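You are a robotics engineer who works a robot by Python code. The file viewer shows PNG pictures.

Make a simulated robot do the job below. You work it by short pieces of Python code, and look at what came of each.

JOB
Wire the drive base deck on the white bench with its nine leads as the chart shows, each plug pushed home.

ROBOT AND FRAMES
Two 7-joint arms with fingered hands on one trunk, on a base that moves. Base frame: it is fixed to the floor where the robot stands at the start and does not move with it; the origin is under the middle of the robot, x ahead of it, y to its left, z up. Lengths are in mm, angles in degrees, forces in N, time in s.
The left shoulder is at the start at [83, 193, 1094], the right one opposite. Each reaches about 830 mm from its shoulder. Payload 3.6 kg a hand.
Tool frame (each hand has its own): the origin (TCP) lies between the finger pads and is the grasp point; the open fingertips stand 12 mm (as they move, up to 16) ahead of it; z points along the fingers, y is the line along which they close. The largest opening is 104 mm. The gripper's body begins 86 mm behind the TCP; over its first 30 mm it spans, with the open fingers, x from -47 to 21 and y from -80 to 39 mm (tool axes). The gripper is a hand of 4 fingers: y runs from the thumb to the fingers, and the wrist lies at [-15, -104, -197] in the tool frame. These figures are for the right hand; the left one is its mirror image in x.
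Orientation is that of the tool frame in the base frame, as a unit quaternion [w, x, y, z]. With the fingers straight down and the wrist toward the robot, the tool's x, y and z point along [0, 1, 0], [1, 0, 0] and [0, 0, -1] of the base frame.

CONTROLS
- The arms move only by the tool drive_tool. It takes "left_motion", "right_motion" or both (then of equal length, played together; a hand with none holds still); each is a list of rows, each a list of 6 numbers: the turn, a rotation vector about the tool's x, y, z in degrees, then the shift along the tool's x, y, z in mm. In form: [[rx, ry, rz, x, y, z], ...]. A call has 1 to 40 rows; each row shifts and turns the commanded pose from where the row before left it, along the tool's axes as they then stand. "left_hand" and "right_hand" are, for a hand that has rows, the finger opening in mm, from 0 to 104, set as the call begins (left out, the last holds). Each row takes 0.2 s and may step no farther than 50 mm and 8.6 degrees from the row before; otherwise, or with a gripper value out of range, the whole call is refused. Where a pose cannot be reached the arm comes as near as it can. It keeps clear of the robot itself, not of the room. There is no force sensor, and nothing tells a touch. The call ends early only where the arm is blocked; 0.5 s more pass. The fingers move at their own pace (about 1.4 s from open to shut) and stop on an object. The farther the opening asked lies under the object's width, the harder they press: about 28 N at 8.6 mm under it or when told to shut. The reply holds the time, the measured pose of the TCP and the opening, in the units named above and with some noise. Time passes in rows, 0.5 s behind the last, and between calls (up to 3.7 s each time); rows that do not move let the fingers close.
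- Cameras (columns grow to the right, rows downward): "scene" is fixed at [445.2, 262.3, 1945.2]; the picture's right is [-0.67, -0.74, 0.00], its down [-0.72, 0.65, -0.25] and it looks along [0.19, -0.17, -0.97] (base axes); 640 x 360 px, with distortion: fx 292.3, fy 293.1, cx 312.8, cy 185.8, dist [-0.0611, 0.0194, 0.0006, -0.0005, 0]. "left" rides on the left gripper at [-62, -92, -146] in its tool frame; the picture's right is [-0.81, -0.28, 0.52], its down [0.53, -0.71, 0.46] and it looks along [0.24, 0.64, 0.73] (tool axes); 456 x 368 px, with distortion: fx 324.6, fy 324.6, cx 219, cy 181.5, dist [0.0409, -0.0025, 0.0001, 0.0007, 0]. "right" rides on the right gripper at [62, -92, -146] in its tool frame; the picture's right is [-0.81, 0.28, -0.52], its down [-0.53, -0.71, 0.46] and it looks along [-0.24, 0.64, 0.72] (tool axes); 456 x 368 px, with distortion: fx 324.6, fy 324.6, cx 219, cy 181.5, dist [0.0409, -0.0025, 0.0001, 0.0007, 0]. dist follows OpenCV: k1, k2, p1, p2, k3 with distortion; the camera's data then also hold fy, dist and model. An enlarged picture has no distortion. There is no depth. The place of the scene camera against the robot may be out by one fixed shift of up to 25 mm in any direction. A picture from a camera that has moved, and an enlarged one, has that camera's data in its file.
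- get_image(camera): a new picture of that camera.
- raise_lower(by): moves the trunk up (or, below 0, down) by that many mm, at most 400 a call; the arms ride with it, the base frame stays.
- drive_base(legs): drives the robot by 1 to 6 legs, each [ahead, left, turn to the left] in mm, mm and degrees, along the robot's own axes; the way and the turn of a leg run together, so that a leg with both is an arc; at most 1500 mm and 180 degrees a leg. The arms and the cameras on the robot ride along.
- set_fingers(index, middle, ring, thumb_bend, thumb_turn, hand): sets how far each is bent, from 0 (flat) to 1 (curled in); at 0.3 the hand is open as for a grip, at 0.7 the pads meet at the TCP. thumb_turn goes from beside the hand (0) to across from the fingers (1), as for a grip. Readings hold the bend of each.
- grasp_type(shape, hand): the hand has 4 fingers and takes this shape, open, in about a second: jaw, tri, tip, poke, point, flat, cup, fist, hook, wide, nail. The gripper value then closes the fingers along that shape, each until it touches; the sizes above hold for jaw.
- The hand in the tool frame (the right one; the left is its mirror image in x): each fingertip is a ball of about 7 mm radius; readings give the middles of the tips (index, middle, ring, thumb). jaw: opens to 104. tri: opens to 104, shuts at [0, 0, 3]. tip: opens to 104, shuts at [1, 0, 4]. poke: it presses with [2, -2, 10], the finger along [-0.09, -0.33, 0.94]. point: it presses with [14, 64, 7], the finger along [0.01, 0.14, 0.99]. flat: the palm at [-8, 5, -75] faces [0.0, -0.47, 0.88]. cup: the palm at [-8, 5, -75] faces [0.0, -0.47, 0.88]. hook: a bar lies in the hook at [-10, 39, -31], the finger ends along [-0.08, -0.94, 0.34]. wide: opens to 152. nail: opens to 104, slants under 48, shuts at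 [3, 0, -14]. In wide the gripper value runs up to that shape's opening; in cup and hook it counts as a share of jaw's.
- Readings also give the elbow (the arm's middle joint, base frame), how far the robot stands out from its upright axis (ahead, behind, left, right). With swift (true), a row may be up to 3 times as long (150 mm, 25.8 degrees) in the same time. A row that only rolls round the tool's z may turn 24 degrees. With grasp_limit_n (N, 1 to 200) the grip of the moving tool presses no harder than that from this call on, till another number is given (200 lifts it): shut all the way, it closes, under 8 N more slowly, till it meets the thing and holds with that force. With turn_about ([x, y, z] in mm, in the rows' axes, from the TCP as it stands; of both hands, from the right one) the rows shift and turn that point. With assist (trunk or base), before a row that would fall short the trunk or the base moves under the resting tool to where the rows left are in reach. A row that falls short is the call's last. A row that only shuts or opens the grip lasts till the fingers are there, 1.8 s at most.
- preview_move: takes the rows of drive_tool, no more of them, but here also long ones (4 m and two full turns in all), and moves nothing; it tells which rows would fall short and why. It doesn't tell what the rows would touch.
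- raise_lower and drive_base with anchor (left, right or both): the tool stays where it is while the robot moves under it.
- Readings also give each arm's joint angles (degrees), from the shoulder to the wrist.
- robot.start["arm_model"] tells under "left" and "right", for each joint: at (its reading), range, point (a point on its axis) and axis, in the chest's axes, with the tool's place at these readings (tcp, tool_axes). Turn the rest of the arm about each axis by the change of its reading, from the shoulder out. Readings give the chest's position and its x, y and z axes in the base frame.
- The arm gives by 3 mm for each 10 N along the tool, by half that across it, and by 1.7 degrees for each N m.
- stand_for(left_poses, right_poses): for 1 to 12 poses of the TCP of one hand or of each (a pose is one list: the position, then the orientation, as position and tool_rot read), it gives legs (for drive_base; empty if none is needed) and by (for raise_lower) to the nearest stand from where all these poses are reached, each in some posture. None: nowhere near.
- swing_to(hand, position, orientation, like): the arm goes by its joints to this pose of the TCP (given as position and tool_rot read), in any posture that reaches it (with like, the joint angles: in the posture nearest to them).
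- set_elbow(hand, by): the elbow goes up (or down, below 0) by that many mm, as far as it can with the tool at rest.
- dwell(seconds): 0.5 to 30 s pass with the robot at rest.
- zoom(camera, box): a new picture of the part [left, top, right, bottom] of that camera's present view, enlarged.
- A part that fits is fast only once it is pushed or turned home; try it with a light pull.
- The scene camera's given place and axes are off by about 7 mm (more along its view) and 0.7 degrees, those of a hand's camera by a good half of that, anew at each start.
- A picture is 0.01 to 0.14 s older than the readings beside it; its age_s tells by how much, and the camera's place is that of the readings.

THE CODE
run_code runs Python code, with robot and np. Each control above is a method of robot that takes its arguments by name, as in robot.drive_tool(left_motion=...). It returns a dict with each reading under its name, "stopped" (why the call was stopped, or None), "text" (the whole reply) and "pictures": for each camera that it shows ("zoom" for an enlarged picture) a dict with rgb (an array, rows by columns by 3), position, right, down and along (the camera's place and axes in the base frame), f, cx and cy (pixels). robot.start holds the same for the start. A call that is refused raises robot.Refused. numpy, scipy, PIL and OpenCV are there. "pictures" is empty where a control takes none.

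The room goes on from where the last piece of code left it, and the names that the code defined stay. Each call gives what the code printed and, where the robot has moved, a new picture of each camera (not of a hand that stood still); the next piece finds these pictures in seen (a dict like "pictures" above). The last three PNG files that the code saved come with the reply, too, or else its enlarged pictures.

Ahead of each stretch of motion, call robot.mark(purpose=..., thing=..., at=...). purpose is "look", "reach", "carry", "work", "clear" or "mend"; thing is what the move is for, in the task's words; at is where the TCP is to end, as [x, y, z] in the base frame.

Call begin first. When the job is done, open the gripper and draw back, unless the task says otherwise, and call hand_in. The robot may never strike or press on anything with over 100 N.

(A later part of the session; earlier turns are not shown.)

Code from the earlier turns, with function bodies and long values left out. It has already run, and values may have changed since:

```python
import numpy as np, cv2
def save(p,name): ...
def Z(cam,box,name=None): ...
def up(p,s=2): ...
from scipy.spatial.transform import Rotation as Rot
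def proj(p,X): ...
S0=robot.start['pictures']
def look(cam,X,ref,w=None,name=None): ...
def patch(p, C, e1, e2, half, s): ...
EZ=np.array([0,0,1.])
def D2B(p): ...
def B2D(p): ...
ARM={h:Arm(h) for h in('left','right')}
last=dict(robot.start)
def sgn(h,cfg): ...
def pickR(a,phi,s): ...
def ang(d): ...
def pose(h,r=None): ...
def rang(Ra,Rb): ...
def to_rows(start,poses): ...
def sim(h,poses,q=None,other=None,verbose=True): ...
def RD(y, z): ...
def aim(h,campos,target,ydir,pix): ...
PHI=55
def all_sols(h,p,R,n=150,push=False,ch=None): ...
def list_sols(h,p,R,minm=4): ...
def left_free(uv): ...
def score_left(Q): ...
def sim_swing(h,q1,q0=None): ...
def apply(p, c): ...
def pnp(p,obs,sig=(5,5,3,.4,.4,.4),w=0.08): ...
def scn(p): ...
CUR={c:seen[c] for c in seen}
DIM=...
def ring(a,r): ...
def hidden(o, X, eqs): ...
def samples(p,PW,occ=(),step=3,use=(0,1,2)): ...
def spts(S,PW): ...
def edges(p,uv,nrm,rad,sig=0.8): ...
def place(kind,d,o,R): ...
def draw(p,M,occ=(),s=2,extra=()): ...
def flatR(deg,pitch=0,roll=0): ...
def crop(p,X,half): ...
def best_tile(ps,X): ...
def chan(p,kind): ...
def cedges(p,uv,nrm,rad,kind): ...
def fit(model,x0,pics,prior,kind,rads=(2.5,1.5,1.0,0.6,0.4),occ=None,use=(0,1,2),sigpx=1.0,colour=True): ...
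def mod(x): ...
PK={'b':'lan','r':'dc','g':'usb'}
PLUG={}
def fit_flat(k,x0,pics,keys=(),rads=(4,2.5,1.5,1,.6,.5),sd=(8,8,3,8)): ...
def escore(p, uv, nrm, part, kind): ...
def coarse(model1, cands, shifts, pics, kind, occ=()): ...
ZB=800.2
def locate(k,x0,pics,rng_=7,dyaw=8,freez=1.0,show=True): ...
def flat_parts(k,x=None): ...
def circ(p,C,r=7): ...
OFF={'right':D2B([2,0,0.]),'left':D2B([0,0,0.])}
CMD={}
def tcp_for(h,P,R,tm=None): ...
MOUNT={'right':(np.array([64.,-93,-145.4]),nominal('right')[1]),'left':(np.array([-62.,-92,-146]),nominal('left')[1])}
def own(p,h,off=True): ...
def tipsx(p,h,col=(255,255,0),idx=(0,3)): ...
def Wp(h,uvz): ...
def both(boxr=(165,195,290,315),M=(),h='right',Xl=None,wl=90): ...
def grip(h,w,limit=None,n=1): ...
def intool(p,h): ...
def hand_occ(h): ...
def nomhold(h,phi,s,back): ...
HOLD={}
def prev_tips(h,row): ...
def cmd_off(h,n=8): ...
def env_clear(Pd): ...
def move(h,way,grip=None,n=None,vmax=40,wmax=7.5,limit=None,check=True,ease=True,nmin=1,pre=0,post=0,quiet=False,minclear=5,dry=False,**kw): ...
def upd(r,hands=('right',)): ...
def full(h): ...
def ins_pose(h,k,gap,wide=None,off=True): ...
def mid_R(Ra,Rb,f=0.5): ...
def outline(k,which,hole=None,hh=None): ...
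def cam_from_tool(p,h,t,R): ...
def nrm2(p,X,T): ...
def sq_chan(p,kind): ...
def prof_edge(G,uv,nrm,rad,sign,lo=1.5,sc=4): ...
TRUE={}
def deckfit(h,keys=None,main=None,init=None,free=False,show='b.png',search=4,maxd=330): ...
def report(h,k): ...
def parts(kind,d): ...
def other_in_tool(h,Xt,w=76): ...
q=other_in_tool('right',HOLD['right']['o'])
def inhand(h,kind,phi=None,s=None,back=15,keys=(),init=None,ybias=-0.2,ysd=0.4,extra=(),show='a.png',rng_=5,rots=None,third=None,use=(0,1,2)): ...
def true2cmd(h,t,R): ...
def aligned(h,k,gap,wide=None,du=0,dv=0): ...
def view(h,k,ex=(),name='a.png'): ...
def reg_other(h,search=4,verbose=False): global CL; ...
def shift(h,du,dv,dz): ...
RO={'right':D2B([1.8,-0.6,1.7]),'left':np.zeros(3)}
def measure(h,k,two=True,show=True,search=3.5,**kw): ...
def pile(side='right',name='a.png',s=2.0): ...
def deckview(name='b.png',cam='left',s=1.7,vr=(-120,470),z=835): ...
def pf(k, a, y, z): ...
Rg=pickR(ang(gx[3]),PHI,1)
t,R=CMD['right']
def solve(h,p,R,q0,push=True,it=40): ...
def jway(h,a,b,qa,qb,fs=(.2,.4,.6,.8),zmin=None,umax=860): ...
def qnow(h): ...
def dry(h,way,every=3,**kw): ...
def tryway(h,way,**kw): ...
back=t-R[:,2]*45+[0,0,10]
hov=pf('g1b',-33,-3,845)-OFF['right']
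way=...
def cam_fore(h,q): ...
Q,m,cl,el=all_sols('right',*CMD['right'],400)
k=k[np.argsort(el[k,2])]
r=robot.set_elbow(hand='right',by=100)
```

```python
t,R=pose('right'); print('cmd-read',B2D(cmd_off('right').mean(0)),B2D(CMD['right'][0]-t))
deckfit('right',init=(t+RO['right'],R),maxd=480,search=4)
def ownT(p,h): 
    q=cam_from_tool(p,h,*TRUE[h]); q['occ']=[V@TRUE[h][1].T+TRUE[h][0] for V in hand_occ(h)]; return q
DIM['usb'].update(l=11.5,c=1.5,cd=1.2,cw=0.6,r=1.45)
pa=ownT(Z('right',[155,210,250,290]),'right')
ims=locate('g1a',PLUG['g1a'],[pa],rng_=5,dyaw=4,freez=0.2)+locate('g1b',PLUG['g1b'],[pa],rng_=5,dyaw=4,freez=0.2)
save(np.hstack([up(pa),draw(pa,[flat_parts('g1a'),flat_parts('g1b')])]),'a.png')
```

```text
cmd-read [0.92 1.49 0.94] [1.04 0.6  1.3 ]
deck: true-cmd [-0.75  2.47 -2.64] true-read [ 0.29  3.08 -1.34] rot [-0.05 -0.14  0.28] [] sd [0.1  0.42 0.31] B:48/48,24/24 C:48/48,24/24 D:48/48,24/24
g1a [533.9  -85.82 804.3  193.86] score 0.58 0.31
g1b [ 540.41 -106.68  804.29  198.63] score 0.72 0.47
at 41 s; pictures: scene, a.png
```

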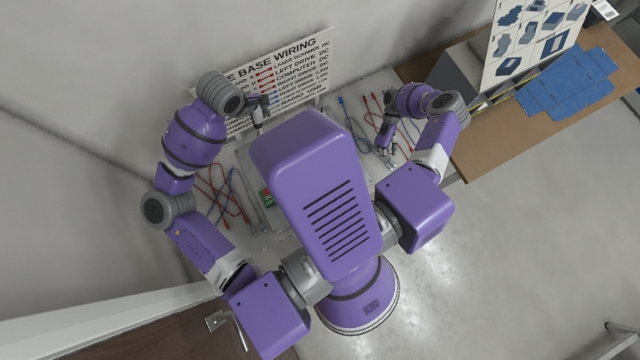

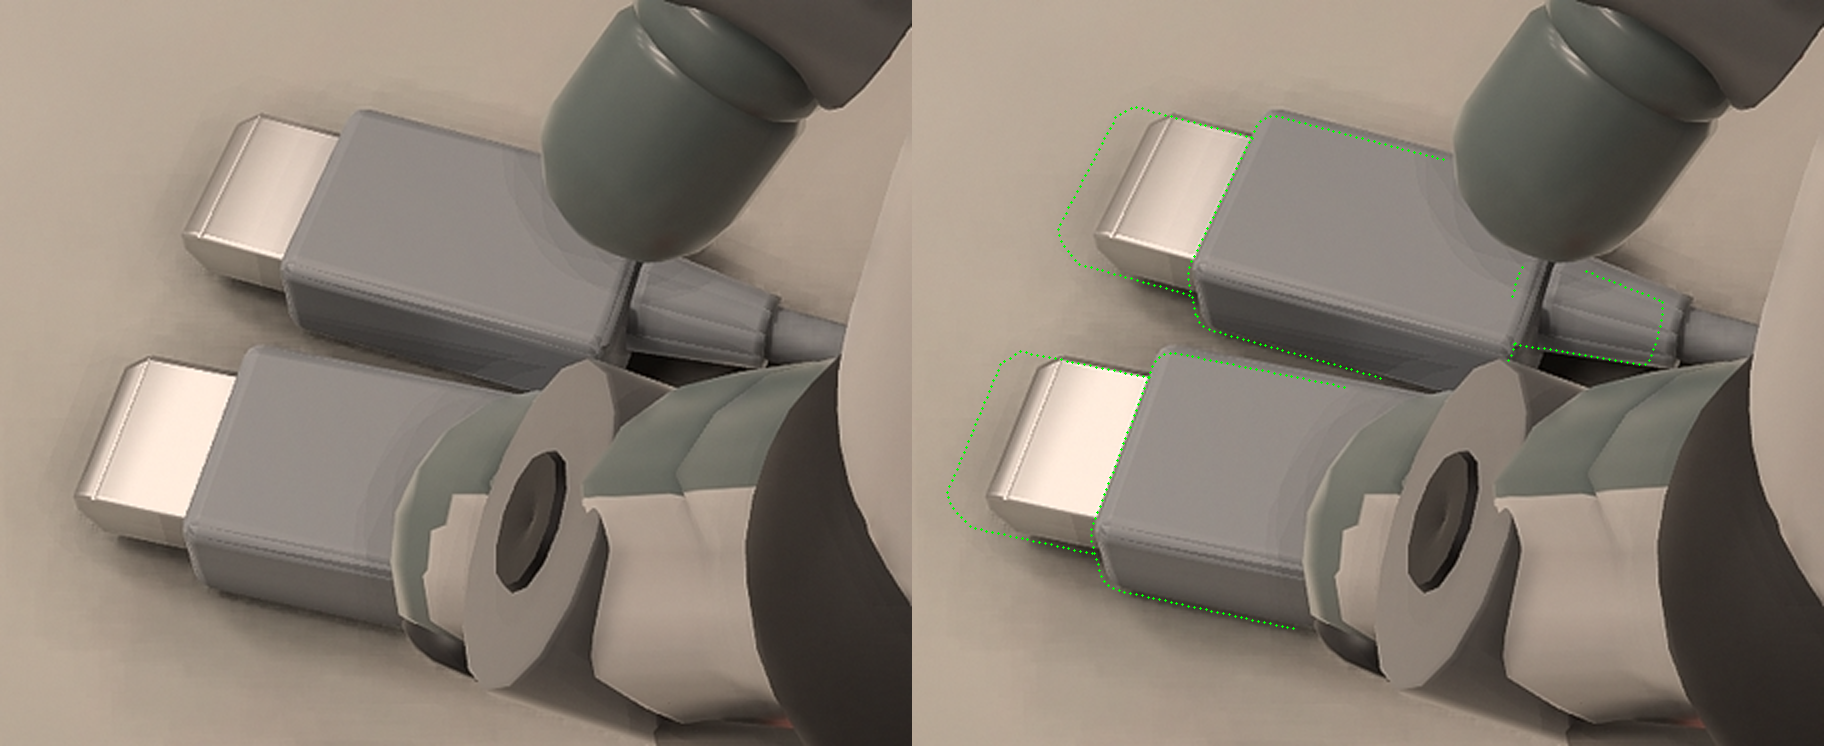

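```python
DIM['usb'].update(L=26,l=9,T=9,c=1.4,cd=1.2,cw=0.6,w=12,t=4.5)
ks=('L','W','T','l','w','t','c','cd','cw','r1','r2','rl')
def mod(x):
    d=dict(DIM['usb']); d.update(zip(ks,x[6:]))
    return [place('usb',d,D2B([x[0],x[1],ZB+d['T']/2]),flatR(x[2])),place('usb',d,D2B([x[3],x[4],ZB+d['T']/2]),flatR(x[5]))]
x0=np.r_[PLUG['g1a'][[0,1,3]],PLUG['g1b'][[0,1,3]],[DIM['usb'][k] for k in ks]]
x,inf=fit(mod,x0,[pa],lambda x:(x-x0)/np.r_[np.full(6,3),np.full(len(ks),.7)],'usb',rads=(.8,.5,.3,.25)); print(x[:6],dict(zip(ks,x[6:].round(2))),inf['inl'])
save(draw(pa,mod(x)),'a.png')
```

```text
[ 534.55  -85.95  194.01  540.97 -106.69  198.55] {'L': np.float64(25.62), 'W': np.float64(15.97), 'T': np.float64(9.73), 'l': np.float64(9.05), 'w': np.float64(11.55), 't': np.float64(4.46), 'c': np.float64(1.99), 'cd': np.float64(1.19), 'cw': np.float64(0.65), 'r1': np.float64(3.64), 'r2': np.float64(2.46), 'rl': np.float64(9.92)} 0.85
at 41 s; pictures: a.png
```

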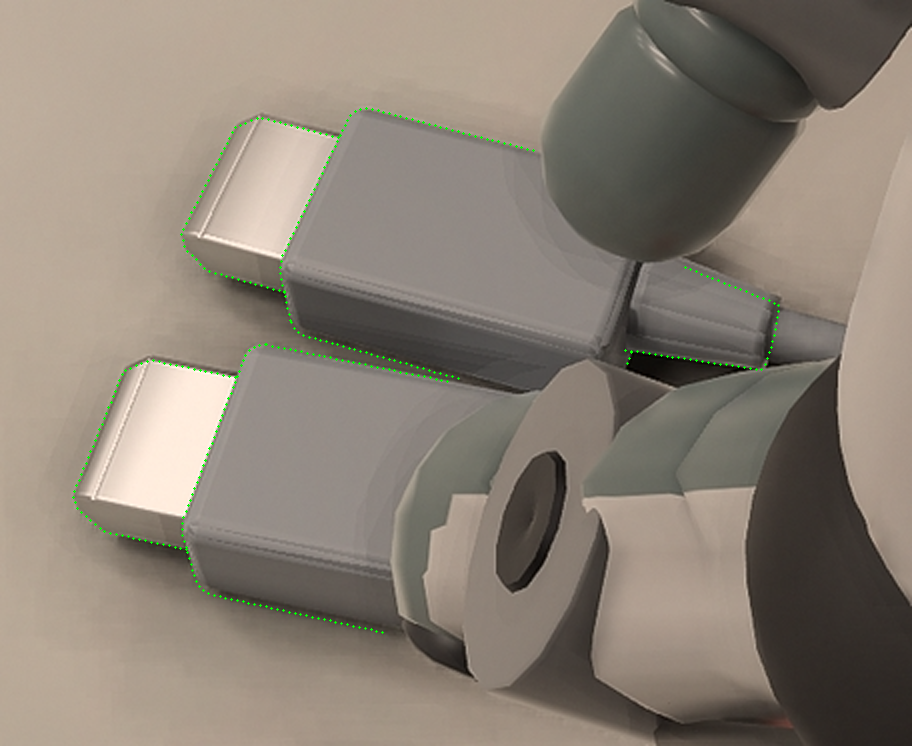

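```python
DIM['usb'].update(L=25.8,W=16,T=9.3,l=9,w=11.9,t=4.5,c=1.8,cd=1.2,cw=0.6,r1=3.6,r2=2.45); DIM['lan'].update(L=25.8,r1=3.7)
PLUG['g1a']=np.array([x[0],x[1],ZB+4.6,x[2]]); PLUG['g1b']=np.array([x[3],x[4],ZB+4.6,x[5]])
Rg=pickR(ang(PLUG['g1b'][3]),PHI,1); TI=np.array([0.5,0,4.4])
def gp(h,k,a,y,zc,R,ti=None):
    # command that puts the index tip's centre at height zc over the bench, the tool's middle at (a,y) of plug k
    x=PLUG[k]; A=ang(x[3]); P=D2B([x[0],x[1],ZB+zc])+a*A+y*R[:,1]; return true2cmd(h,P-R@(TI if ti is None else ti),R)
w1=gp('right','g1b',-35,-3,18,Rg); w2=gp('right','g1b',-35,-3,7.8,Rg)
robot.mark(purpose='reach',thing='grey lead, first plug',at=w2[0].tolist())
r=move('right',[w1,w2],vmax=9)
def ownview(h,ks=(),box=None,name='a.png',tips=True):
    t,R=CMD[h]; tt=t+(TRUE[h][0]-TRUE['cmd'][0]); Rt=R@TRUE['cmd'][1].T@TRUE[h][1]
    box=box or ([150,190,290,320] if h=='right' else [148,190,288,320]); p=cam_from_tool(Z(h,box),h,tt,Rt)
    save(draw(p,[flat_parts(k) for k in ks],extra=[(circ(p,tt+Rt@np.array(last[h+'_fingertips'][i])),(255,255,0)) for i in(0,3)] if tips else ()),name); return p
```

```text
right rows 5 max err 0.0 min clear 32 (sphere 9) min margin 26 end [  75.   65. -111.   64.  129.  -84. -107.] elbow [ 539. -141. 1182.]
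t=42.4 stopped=None | right uvz=[578.24 -99.32 812.5 ] w=10.7 tips=[[1.1, 12.5, 4.5], [1.5, -14.6, 2.7]] q=[80, 63, -120, 64, 134, -81, -109] elbow=[ 547. -139. 1190.]
  read-cmd [-0.4   0.63 -1.45] ang 0.53
at 42 s; pictures: scene, right
```

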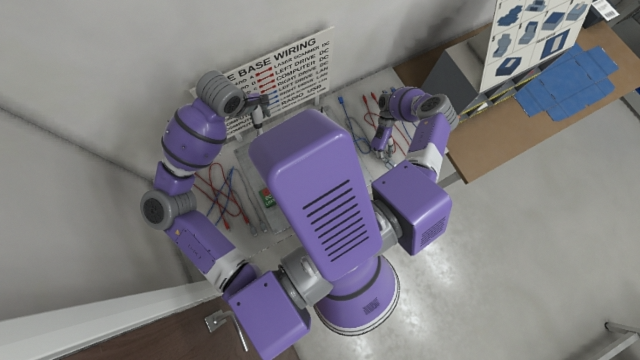

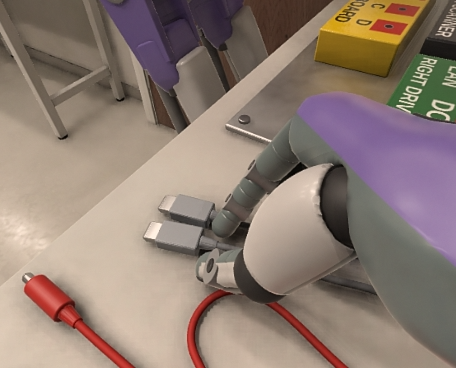

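```python
DEL={'right':(D2B([-0.75,2.47,-2.64]),np.eye(3)),'left':(np.zeros(3),np.eye(3))}
_deckfit=deckfit
def deckfit(h,*a,keep=True,**k):
    t,R=_deckfit(h,*a,**k)
    if keep: DEL[h]=(t-CMD[h][0],R@CMD[h][1].T)
    return t,R
def true2cmd(h,t,R): return t-DEL[h][0],DEL[h][1].T@R
def est(h): return CMD[h][0]+DEL[h][0],DEL[h][1]@CMD[h][1]
def ownview(h,ks=(),box=None,name='a.png',tips=True):
    tt,Rt=est(h); box=box or ([140,185,280,300] if h=='right' else [158,185,298,300]); p=cam_from_tool(Z(h,box),h,tt,Rt)
    save(draw(p,[flat_parts(k) for k in ks],extra=[(circ(p,tt+Rt@np.array(last[h+'_fingertips'][i])),(255,255,0)) for i in(0,3)] if tips else ()),name); return p
w3=gp('right','g1b',-35,4,7.8,Rg)
r=move('right',[w3],grip=32,vmax=3,check=False)
ownview('right',['g1a','g1b'])
```

```text
t=43.6 stopped=None | right uvz=[576.74 -91.45 812.9 ] w=30.2 tips=[[0.7, 23.3, 4.1], [-0.5, -23.6, 2.7]] q=[81, 64, -120, 66, 134, -80, -108] elbow=[ 544. -141. 1190.]
  read-cmd [ 0.33  1.86 -1.06] ang 0.51
at 44 s; pictures: scene, right, a.png
```

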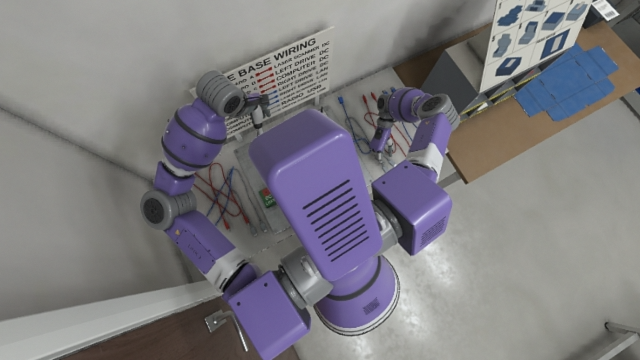

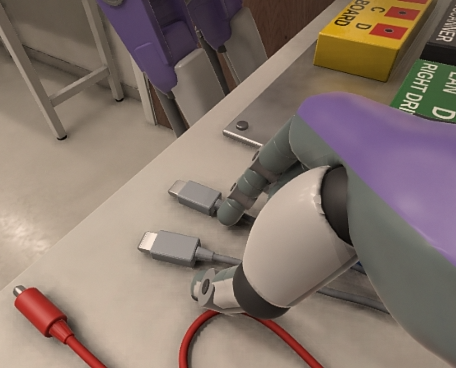

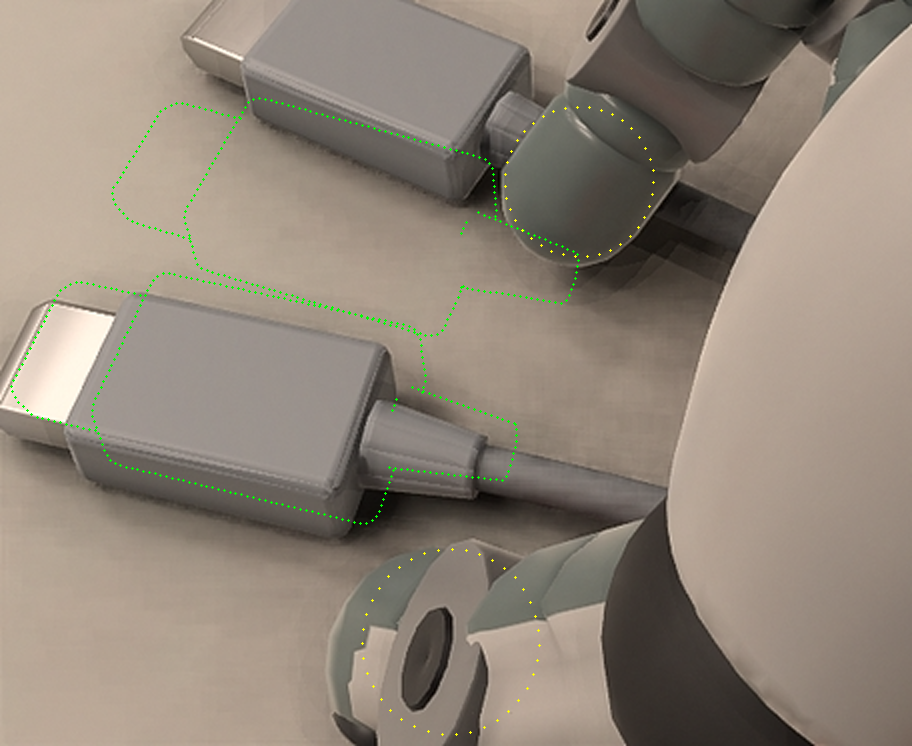

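```python
def relocate(h,k,freez=1.2,rng_=5,dyaw=4,name='a.png',w=95):
    tt,Rt=est(h); ref=cam_from_tool(full(h),h,tt,Rt); x=PLUG[k]; u,v=proj(ref,D2B(x[:3])-ang(x[3])*12)
    p=cam_from_tool(Z(h,[u-w/2,v-w*.4,u+w/2,v+w*.4]),h,tt,Rt); p['occ']=[V@Rt.T+tt for V in hand_occ(h)]
    kind=PK[k[0]]; z=ZB+DIM[kind]['T']/2; g=np.arange(-rng_,rng_+.1,0.5); sh=np.array([D2B([a,b,0]) for a in g for b in g])
    s,c,d=coarse(lambda y:place(kind,DIM[kind],D2B([x[0],x[1],z]),flatR(y)),x[3]+np.arange(-dyaw,dyaw+.1,2.),sh,[p],kind); d=B2D(d)
    x1=np.array([x[0]+d[0],x[1]+d[1],z,c]); mod=lambda x:[place(kind,DIM[kind],D2B(x[:3]),flatR(x[3]))]
    x2,inf=fit(mod,x1,[p],lambda x:(x-x1)/np.array([3,3,freez,3]),kind,rads=(1.0,.6,.35,.25))
    print(k,x2,'dz %.2f +- %.2f'%(x2[2]-z,inf['sd'][2]),'score %.2f'%s,inf['inl'])
    if name: save(cv2.resize(draw(p,mod(x2),extra=[(circ(p,tt+Rt@np.array(last[h+'_fingertips'][i])),(255,255,0)) for i in(0,3)]),(684,552),interpolation=cv2.INTER_AREA),name)
    DEL[h]=(DEL[h][0]-EZ*(x2[2]-z),DEL[h][1]); x2[2]=z; PLUG[k]=x2; return x2
relocate('right','g1b'); print(B2D(DEL['right'][0]),B2D(est('right')[0]))
```

```text
g1b [ 539.64 -109.18  803.91  198.41] dz -0.94 +- 0.39 score 0.82 0.62
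[-0.75  2.47 -1.7 ] [575.66 -90.84 812.26]
at 44 s; pictures: a.png
```

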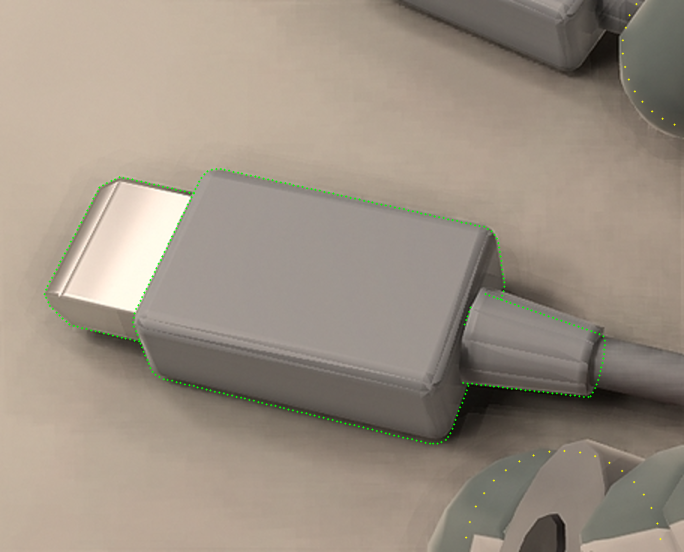

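```python
w=gp('right','g1b',-16,0.3,6.5,Rg)
robot.mark(purpose='reach',thing='grey lead, first plug',at=w[0].tolist())
r=move('right',[gp('right','g1b',-29,0.5,7.5,Rg),w],grip=24,vmax=7,check=False)
r=grip('right',6,n=3); print(last['right_fingertips'])
ownview('right',['g1b'])
```

```text
t=45.2 stopped=None | right uvz=[ 559.74 -104.05  812.7 ] w=23.7 tips=[[-0.8, 19.0, 3.8], [0.7, -19.6, 2.8]] q=[80, 67, -120, 68, 132, -80, -109] elbow=[ 534. -146. 1195.]
  read-cmd [1.48 1.33 0.98] ang 0.51
t=46.9 stopped=None | right uvz=[ 558.49 -102.41  814.  ] w=11.0 tips=[[1.7, 5.5, 1.8], [2.2, -6.9, 0.6]] q=[80, 67, -120, 68, 132, -80, -109] elbow=[ 536. -147. 1194.]
[[1.7, 5.5, 1.8], [-8.8, -3.8, -54.8], [-25.6, -6.2, -64.0], [2.2, -6.9, 0.6]]
at 47 s; pictures: scene, right, a.png
```

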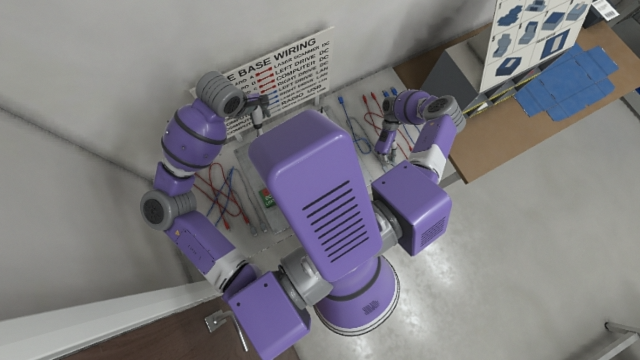

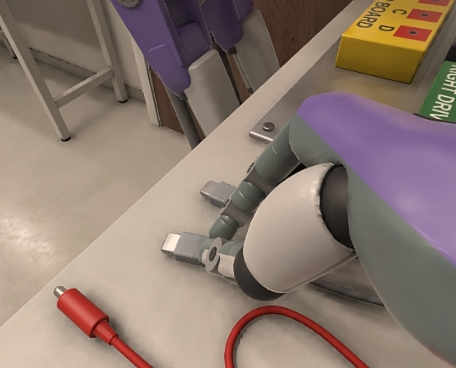

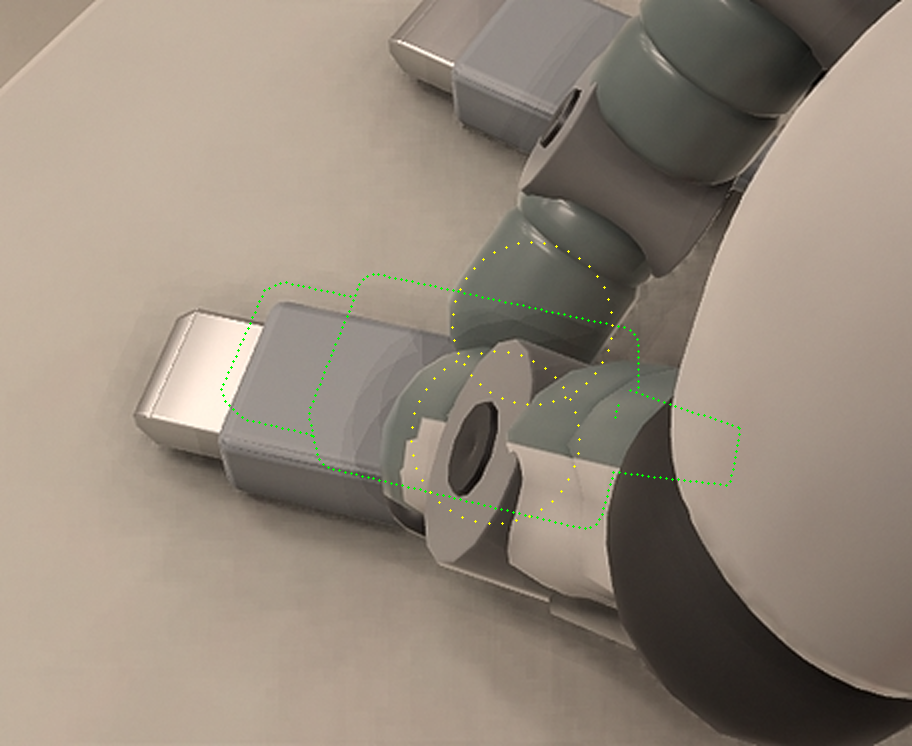

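```python
ims=[]
for xx in(-34,-17):
    im,P=patch(q,np.array([xx,5,-35.]),np.array([0,0,-1.]),np.array([0,1.,0]),45,8); im=im.copy()
    for z in range(-80,11,10): rr=int(360+(z+35)*8); im[rr:rr+1,::3]=(255,255,0); cv2.putText(im,str(z),(2,rr-2),0,.5,(255,255,0),1)
    for y in range(-40,51,10): cc=int(360-(y-5)*8); im[::3,cc:cc+1]=(255,255,0); cv2.putText(im,str(y),(cc+2,14),0,.5,(255,255,0),1)
    ims.append(im)
save(np.hstack(ims),'a.png')
tt,Rt=est('right'); pc=scn(look('scene',tt+[0,0,20],S0['scene'])); save(up(crop(pc,tt+Rt@[0,0,-30],90),3),'b.png')
```

```text
at 47 s; pictures: a.png, b.png
```

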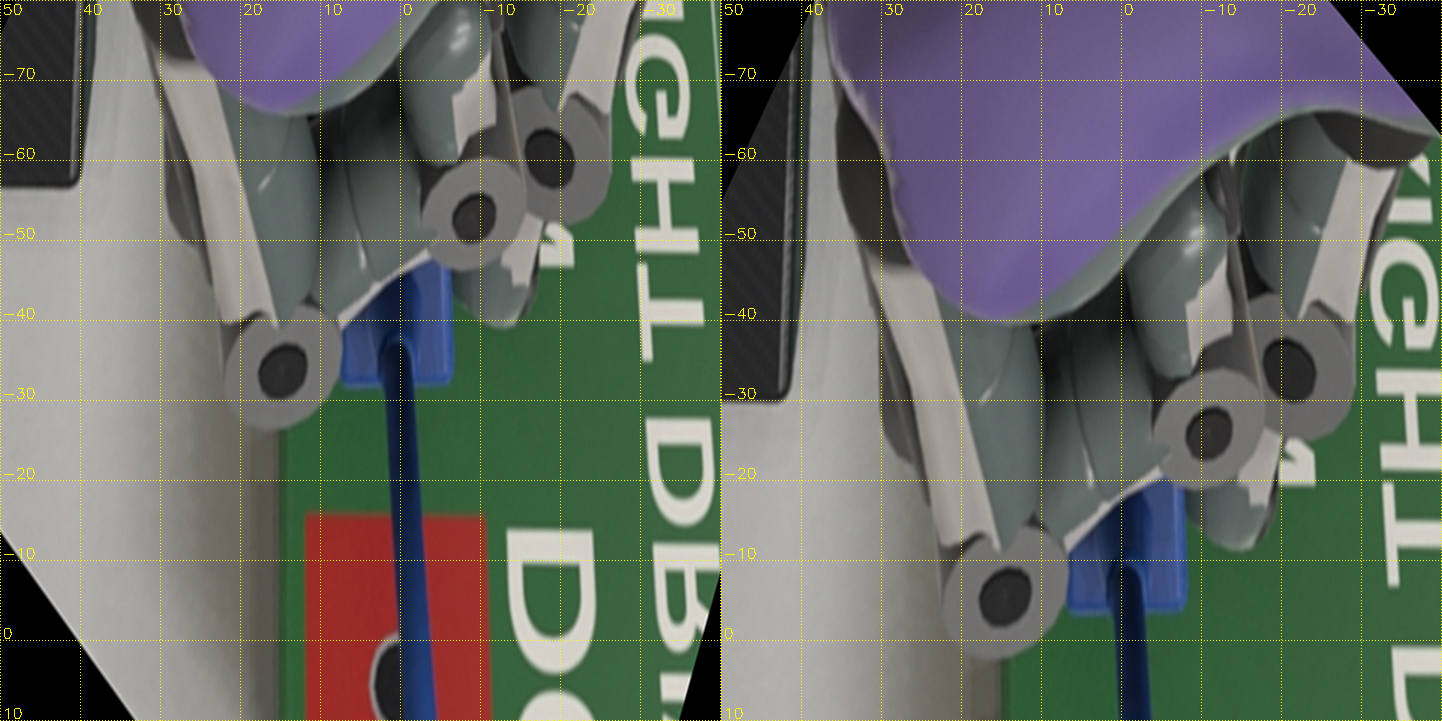

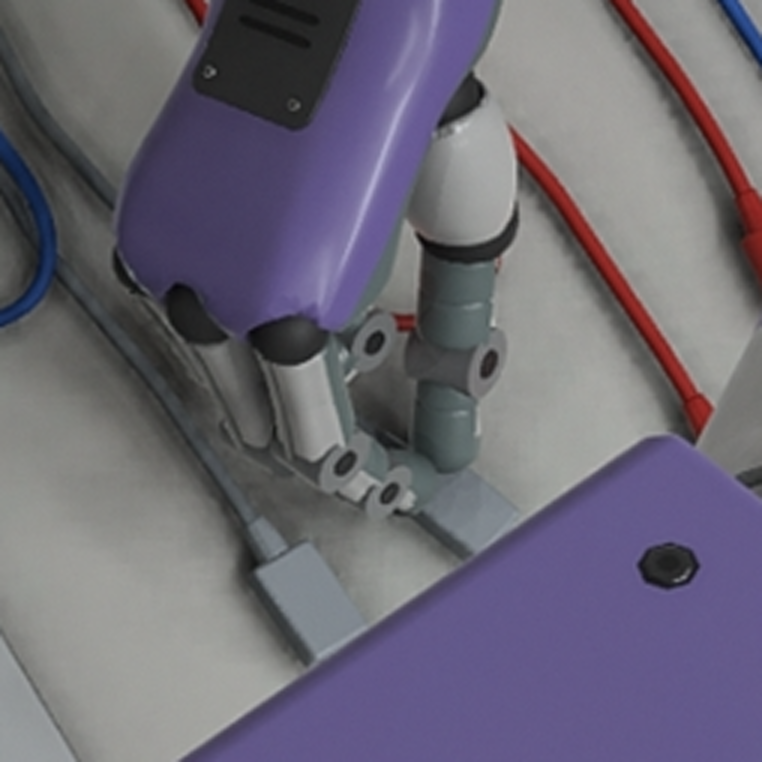

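```python
robot.mark(purpose='mend',thing='grey lead, first plug (missed pinch)',at=(CMD['right'][0]+[0,0,4]).tolist())
r=move('right',[shift('right',0,0,4)],grip=27,check=False,post=2)
PLUG['g1b'][:2]+=B2D(ang(198.5))[:2]*6.5
relocate('right','g1b'); print(B2D(DEL['right'][0]),B2D(est('right')[0]))
```

```text
t=48.0 stopped=None | right uvz=[ 558.03 -102.63  814.8 ] w=28.2 tips=[[-0.2, 21.2, 3.9], [-1.5, -23.9, 3.4]] q=[80, 67, -120, 69, 132, -80, -109] elbow=[ 532. -149. 1196.]
  read-cmd [-0.22  2.75 -0.92] ang 0.65
g1b [ 532.46 -110.44  805.49  193.37] dz 0.64 +- 0.34 score 0.79 0.7
[-0.75  2.47 -2.34] [ 557.51 -102.91  813.38]
at 48 s; pictures: scene, right, a.png
```

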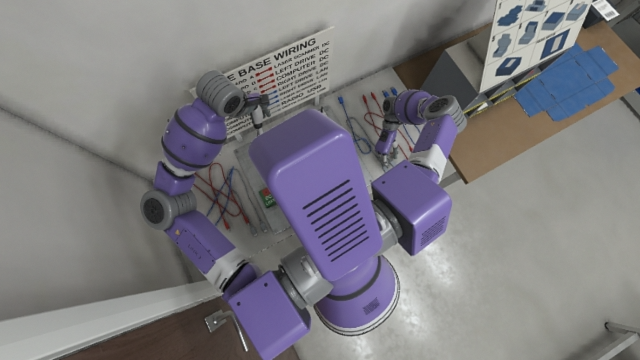

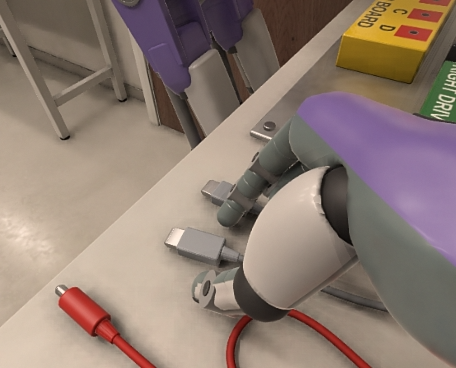

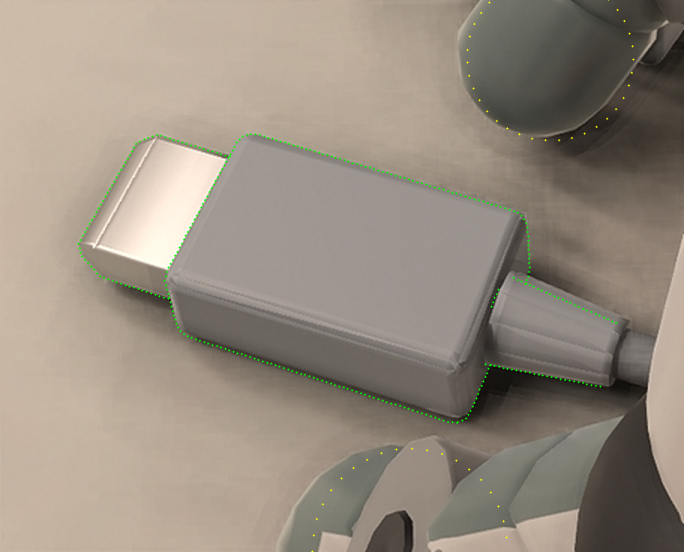

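```python
Rg=pickR(ang(PLUG['g1b'][3]),PHI,1)
w=gp('right','g1b',-15,0.5,7.0,Rg)
robot.mark(purpose='mend',thing='grey lead, first plug (new pinch)',at=w[0].tolist())
r=move('right',[gp('right','g1b',-15,0.5,10,Rg),w],vmax=6,check=False)
r=grip('right',6,limit=6,n=2)
ownview('right',['g1b'])
```

```text
t=48.8 stopped=None | right uvz=[ 551.29 -106.94  812.8 ] w=25.9 tips=[[0.6, 20.5, 4.6], [0.2, -22.2, 3.8]] q=[78, 69, -119, 68, 135, -78, -108] elbow=[ 522. -157. 1198.]
  read-cmd [ 0.75  1.34 -0.06] ang 0.44
t=49.7 stopped=None | right uvz=[ 551.12 -107.08  812.4 ] w=12.8 tips=[[1.5, 13.1, 3.5], [0.4, -14.0, 2.3]] q=[78, 69, -119, 68, 135, -78, -109] elbow=[ 522. -156. 1195.]
at 50 s; pictures: scene, right, a.png
```

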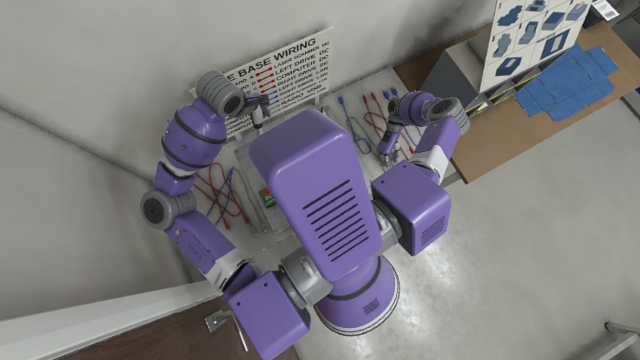

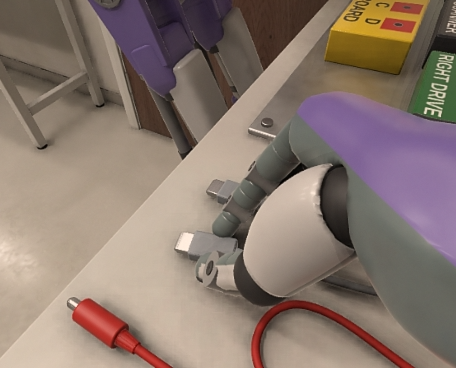

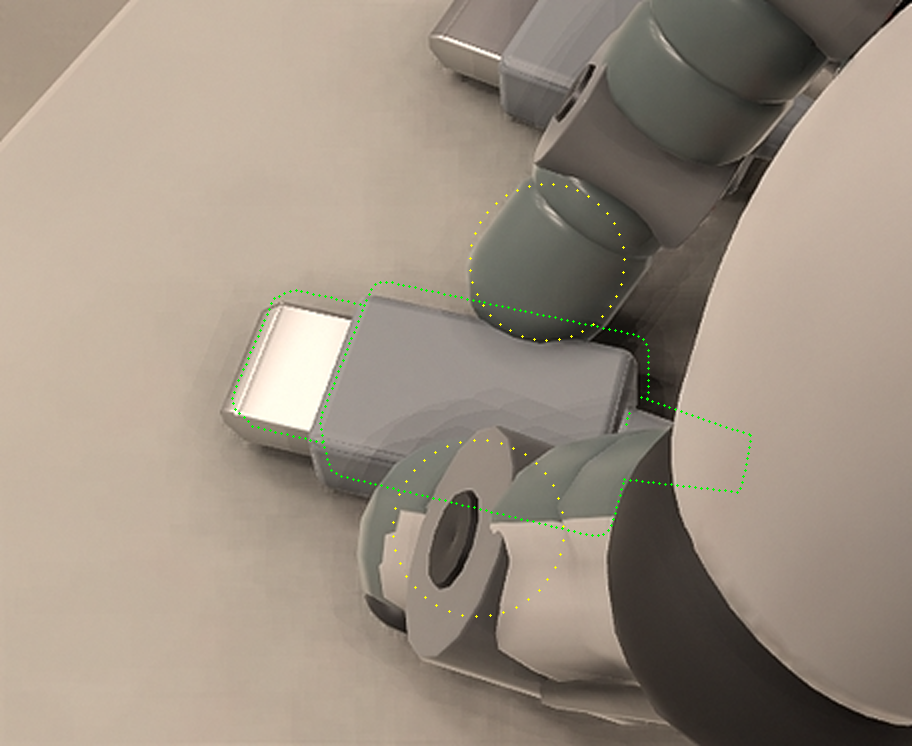

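```python
full('right'); x=inhand('right','usb',ysd=0.8,rots=[(0,b,0) for b in(-3,0,3)]); H=HOLD['right']
print((np.array(last['right_fingertips'])[[0,3]]-H['o'])@H['R'])
```

```text
inhand x [ 1.37 -1.08  4.83 -0.01  0.46 -0.27] inl 0.76 tip [19.01 -1.57 21.35] centre-mid [-1.    4.96] back 16.3
[[-15.61  14.55  -4.78]
 [-17.07 -12.55  -5.14]]
at 50 s; pictures: a.png
```

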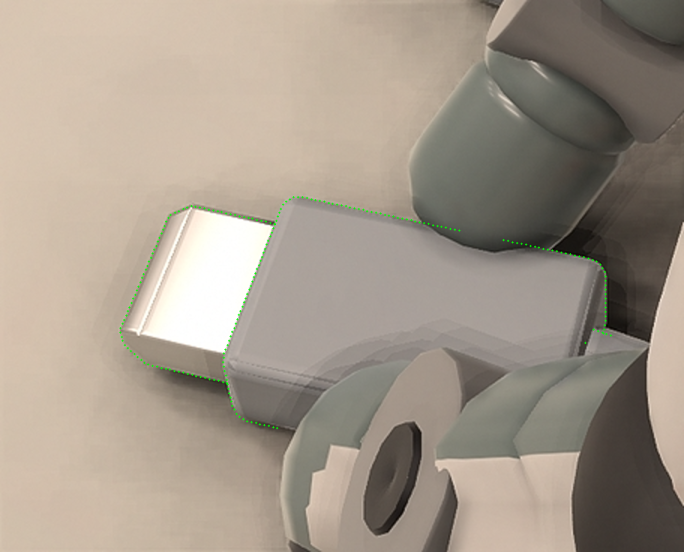

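```python
def rollR(R,deg):
    ax=np.cross(R[:,1],-EZ); ax/=np.linalg.norm(ax); return Rot.from_rotvec(ax*np.radians(deg)).as_matrix()@R
t,R=CMD['right']; piv=t+R@np.array([0,-16,6.]); R2=rollR(R,6.5); t2=piv+R2@R.T@(t-piv)
r=move('right',[(t2,R2)],grip=22,nmin=2,check=False)
r=grip('right',6,limit=7,n=2)
full('right'); x=inhand('right','usb',ysd=0.8,rots=[(a,b,0) for b in(-3,0,3) for a in(-6,)]); H=HOLD['right']
print((np.array(last['right_fingertips'])[[0,3]]-H['o'])@H['R'])
```

```text
t=50.8 stopped=None | right uvz=[ 550.58 -106.19  811.9 ] w=20.8 tips=[[1.3, 13.7, 3.3], [0.5, -19.4, 2.9]] q=[81, 71, -120, 75, 129, -74, -100] elbow=[ 520. -158. 1203.]
  read-cmd [0.15 1.64 0.88] ang 0.64
t=52.1 stopped=None | right uvz=[ 550.35 -103.67  811.2 ] w=16.0 tips=[[0.7, 14.3, 2.6], [-0.1, -12.7, 2.7]] q=[81, 71, -120, 75, 129, -73, -100] elbow=[ 520. -158. 1203.]
inhand x [ 2.2   0.8   6.48 -1.9   0.95  1.5 ] inl 0.38 tip [18.13  1.83 22.86] centre-mid [0.35 6.77] back 17.1
[[-16.45  13.36  -6.59]
 [-17.76 -13.62  -6.96]]
at 52 s; pictures: scene, right, a.png
```

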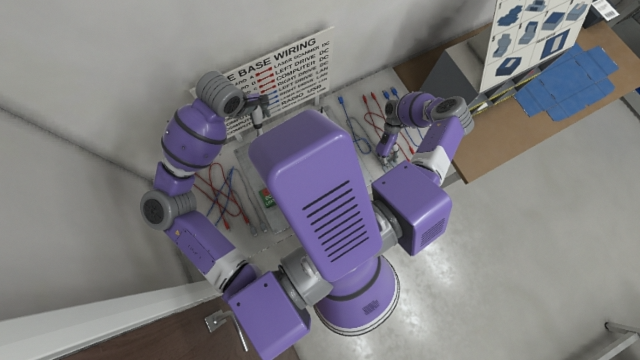

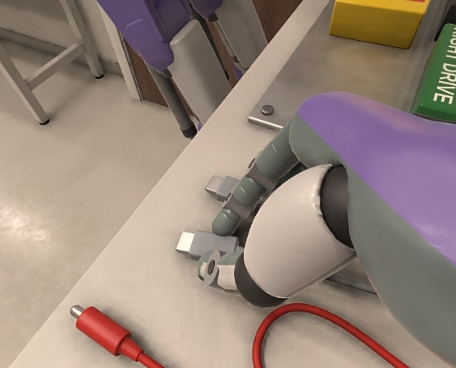

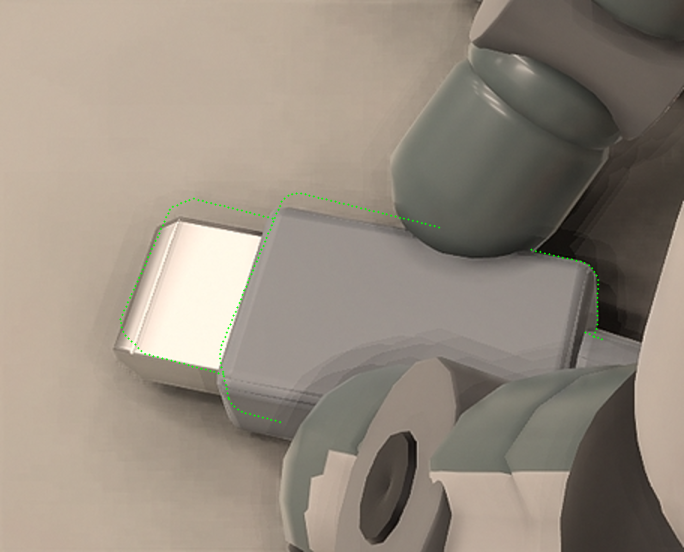

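```python
relocate('right','g1b',freez=2,name='a.png'); tt,Rt=est('right'); print(B2D(tt),B2D(DEL['right'][0]))
x=PLUG['g1b']; print((tt+np.array(last['right_fingertips'])@Rt.T-D2B([x[0],x[1],ZB]))@flatR(x[3]))
pc=scn(look('scene',tt+[0,0,20],S0['scene'])); save(up(crop(pc,tt+Rt@[0,0,-20],60),4),'b.png')
```

```text
g1b [ 532.36 -111.52  802.54  194.83] dz -2.31 +- 0.37 score 0.82 0.76
[ 549.69 -105.37  810.99] [-0.75  2.47 -0.03]
[[-16.61 -15.57   7.45]
 [-55.67  -1.66  49.59]
 [-73.4    2.76  47.43]
 [-16.53  11.32   9.97]]
at 52 s; pictures: a.png, b.png
```

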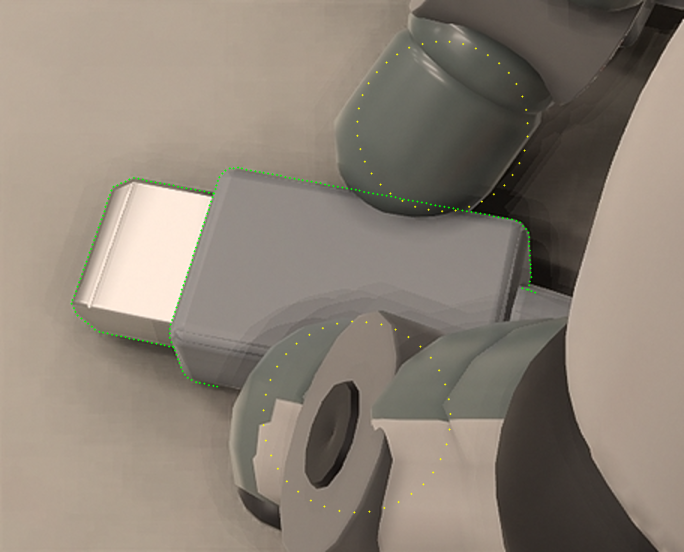

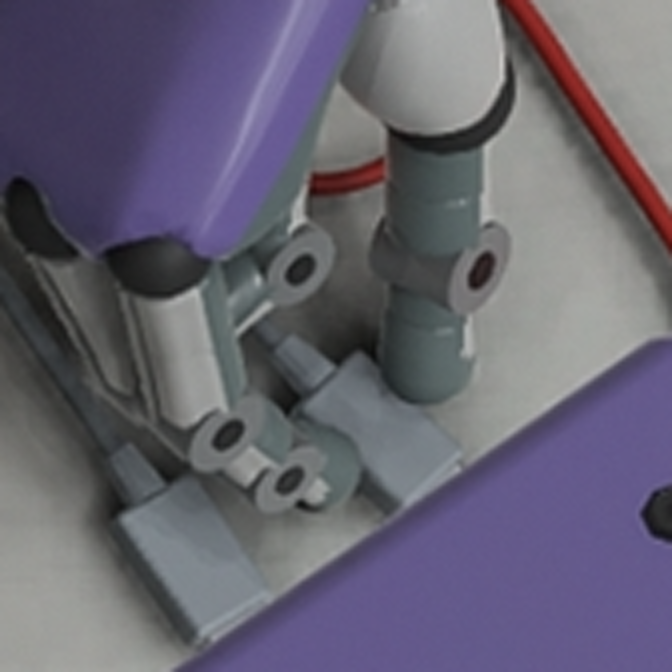

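```python
r=grip('right',6,limit=14,n=1)
r=move('right',[shift('right',0,0,13)],vmax=6,check=False)
def inh(h,kind,roll=0,**kw):
    full(h); kw.setdefault('rots',[(a,b,0) for b in(-6,-3,0,3,6) for a in(roll-8,roll-4,roll,roll+4,roll+8)] if kind!='dc' else None); x=inhand(h,kind,**kw); H=HOLD[h]
    print('  tips in plug axes',((np.array(last[h+'_fingertips'])[[0,3]]-H['o'])@H['R']).ravel()); return x
x=inh('right','usb',ysd=1.5,rng_=7)
```

```text
t=52.8 stopped=None | right uvz=[ 550.32 -103.57  811.2 ] w=14.6 tips=[[1.0, 12.6, 3.3], [0.8, -12.7, 3.3]] q=[81, 71, -120, 75, 129, -73, -100] elbow=[ 518. -162. 1205.]
t=53.9 stopped=None | right uvz=[ 549.72 -109.3   823.2 ] w=11.0 tips=[[1.4, 8.8, 3.1], [1.5, -8.0, 2.9]] q=[82, 73, -119, 78, 127, -74, -98] elbow=[ 510. -167. 1216.]
  read-cmd [-0.71 -1.46 -0.82] ang 0.65
inhand x [ 0.56 -1.74  6.13 -2.5   0.71 -4.4 ] inl 0.54 tip [18.09 -2.04 22.02] centre-mid [-0.54  6.3 ] back 15.6
  tips in plug axes [-16.21   9.18  -5.8  -14.95  -7.55  -6.74]
at 54 s; pictures: scene, right, a.png
```

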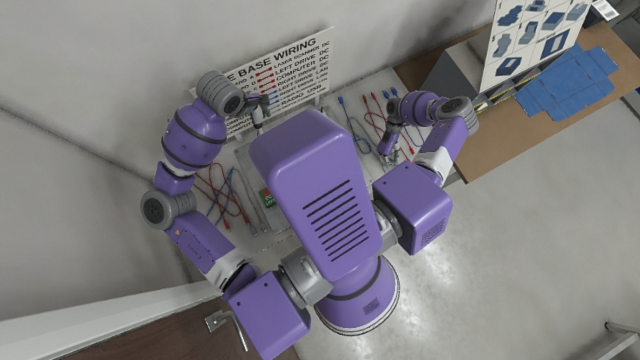

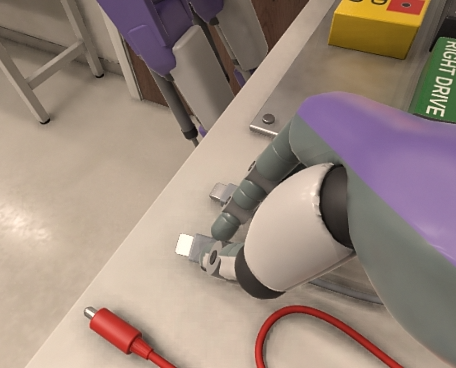

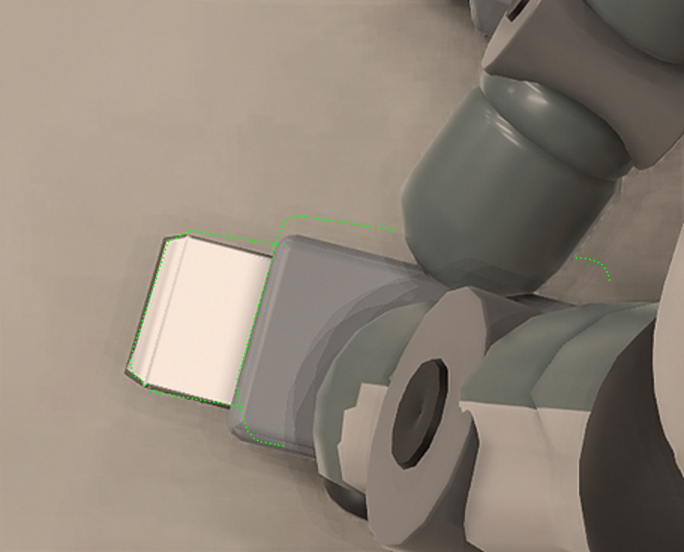

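```python
def inhand(h,kind,phi=None,s=None,back=15,keys=(),init=None,ybias=-0.2,ysd=0.4,extra=(),show='a.png',rng_=5,rots=None,third=None,use=(0,1,2),rsd=None,yr=0):
    phi=PHI if phi is None else phi; s=s or sgn(h,'B'); o0,R0,mid=nomhold(h,phi,s,back); m=1 if h=='right' else -1
    c=intool(CUR[h],h); u,v=proj(c,o0-6*R0[:,0]); p=intool(Z(h,[u-45,v-36,u+45,v+36]),h); p['occ']=hand_occ(h)
    def pz(x): return o0+R0@x[:3],R0@Rot.from_euler('xyz',x[3:6],degrees=True).as_matrix()
    def mod(x):
        d=dict(DIM[kind]); d.update(zip(keys,x[6:]))
        if kind=='dc': d['T']=d['W']; d['t']=d['w']
        return [place(kind,d,*pz(x))]
    if init is None:
        g=np.arange(-rng_,rng_+.1,0.4); sh=np.array([R0@[a,yr,b] for a in g for b in g])
        cands=rots or [(0,b,c_) for b in(-8,-4,0,4,8) for c_ in((0,) if kind!='dc' else(-8,-4,0,4,8))]
        sc,c_,d=coarse(lambda c_:place(kind,DIM[kind],*pz(np.r_[0,0,0,c_])),cands,sh,[p],kind); init=np.r_[R0.T@d,c_]
    elif init is True:
        H=HOLD[h]; init=np.r_[R0.T@(H['o']-o0),Rot.from_matrix(R0.T@H['R']).as_euler('xyz',degrees=True)]
    x0=np.r_[init,[DIM[kind][k] for k in keys]]
    def prior(x):
        o,Rr=pz(x); cen=o-Rr[:,0]*((o-mid)@Rr[:,0])
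        return np.r_[(cen[1]-mid[1]-ybias)/ysd,x[0]/6,x[2]/4 if third is None else ((cen-mid)@R0[:,2]-third[0])/third[1],x[3]/0.01 if kind=='dc' else (x[3]-x0[3])/(rsd or 4),(x[4]-x0[4])/8,(x[5]-x0[5])/8,(x[6:]-x0[6:])/0.6]
    x,inf=fit(mod,x0,[p]+list(extra),prior,kind,rads=(1.2,.8,.5,.3,.25),use=use)
    o,Rr=pz(x); HOLD[h]=dict(kind=kind,o=o,R=Rr,x=x[:6],p=p,phi=phi,s=s); tip=o+Rr[:,0]*DIM[kind]['l']
    print('inhand x',x,'inl',inf['inl'],'tip',tip,'centre-mid',((o-Rr[:,0]*((o-mid)@Rr[:,0])-mid)@R0)[1:],'back %.1f'%((o-mid)@Rr[:,0]))
    if show: save(np.hstack([cv2.resize(draw(q,mod(x)),(684,552),interpolation=cv2.INTER_AREA) for q in [p]+list(extra)]),show)
    return x
x=inh('right','usb',ysd=3,rng_=9,rots=[(a,b,c) for a in(20,30,40,50) for b in(-5,0,5) for c in(-5,0,5)],rsd=10)
tt,Rt=est('right'); pc=scn(look('scene',tt+[0,0,20],S0['scene'])); H=HOLD['right']; pc=crop(pc,tt+Rt@[0,0,-10],50)
save(np.hstack([up(pc,4),draw(pc,[place('usb',DIM['usb'],tt+Rt@H['o'],Rt@H['R'])],s=4)]),'b.png')
```

```text
inhand x [ 0.75 -2.78  4.2  29.42 14.24 -5.15] inl 0.63 tip [20.33 -3.17 18.65] centre-mid [-1.53  7.75] back 14.4
  tips in plug axes [-15.16   4.51 -11.81 -13.67 -10.    -3.46]
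at 54 s; pictures: a.png, b.png
```

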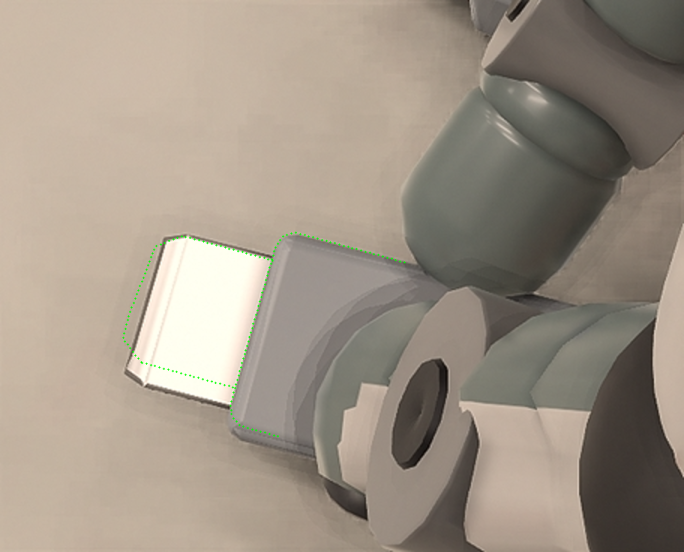

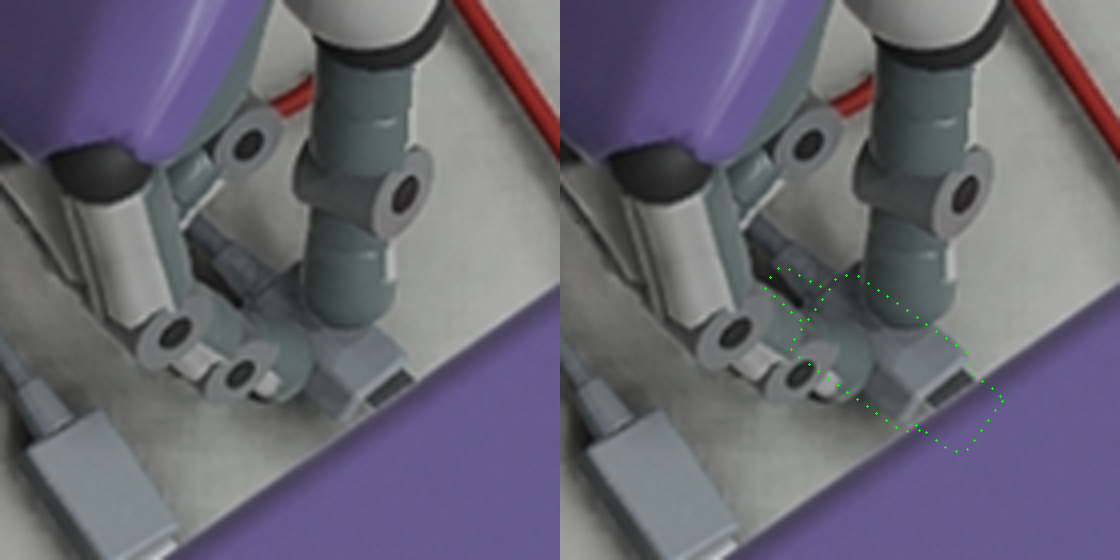

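```python
x=inh('right','usb',ysd=3,rng_=9,rots=[(a,b,c) for a in(-25,-33,-41,-49) for b in(-5,0,5) for c in(-5,0,5)],rsd=10)
H=HOLD['right']; save(np.hstack([up(pc,4),draw(pc,[place('usb',DIM['usb'],tt+Rt@H['o'],Rt@H['R'])],s=4)]),'b.png')
print(min((tt+V@Rt.T)[:,2].min() for V in place('usb',DIM['usb'],H['o'],H['R']))-ZB)
```

```text
inhand x [  0.82  -1.85   7.12 -30.23   2.64   1.52] inl 0.85 tip [17.92 -1.21 22.72] centre-mid [-2.26  7.83] back 15.4
  tips in plug axes [-15.18  13.1   -1.3  -15.65  -1.29  -9.96]
7.224959107891436
at 54 s; pictures: a.png, b.png
```

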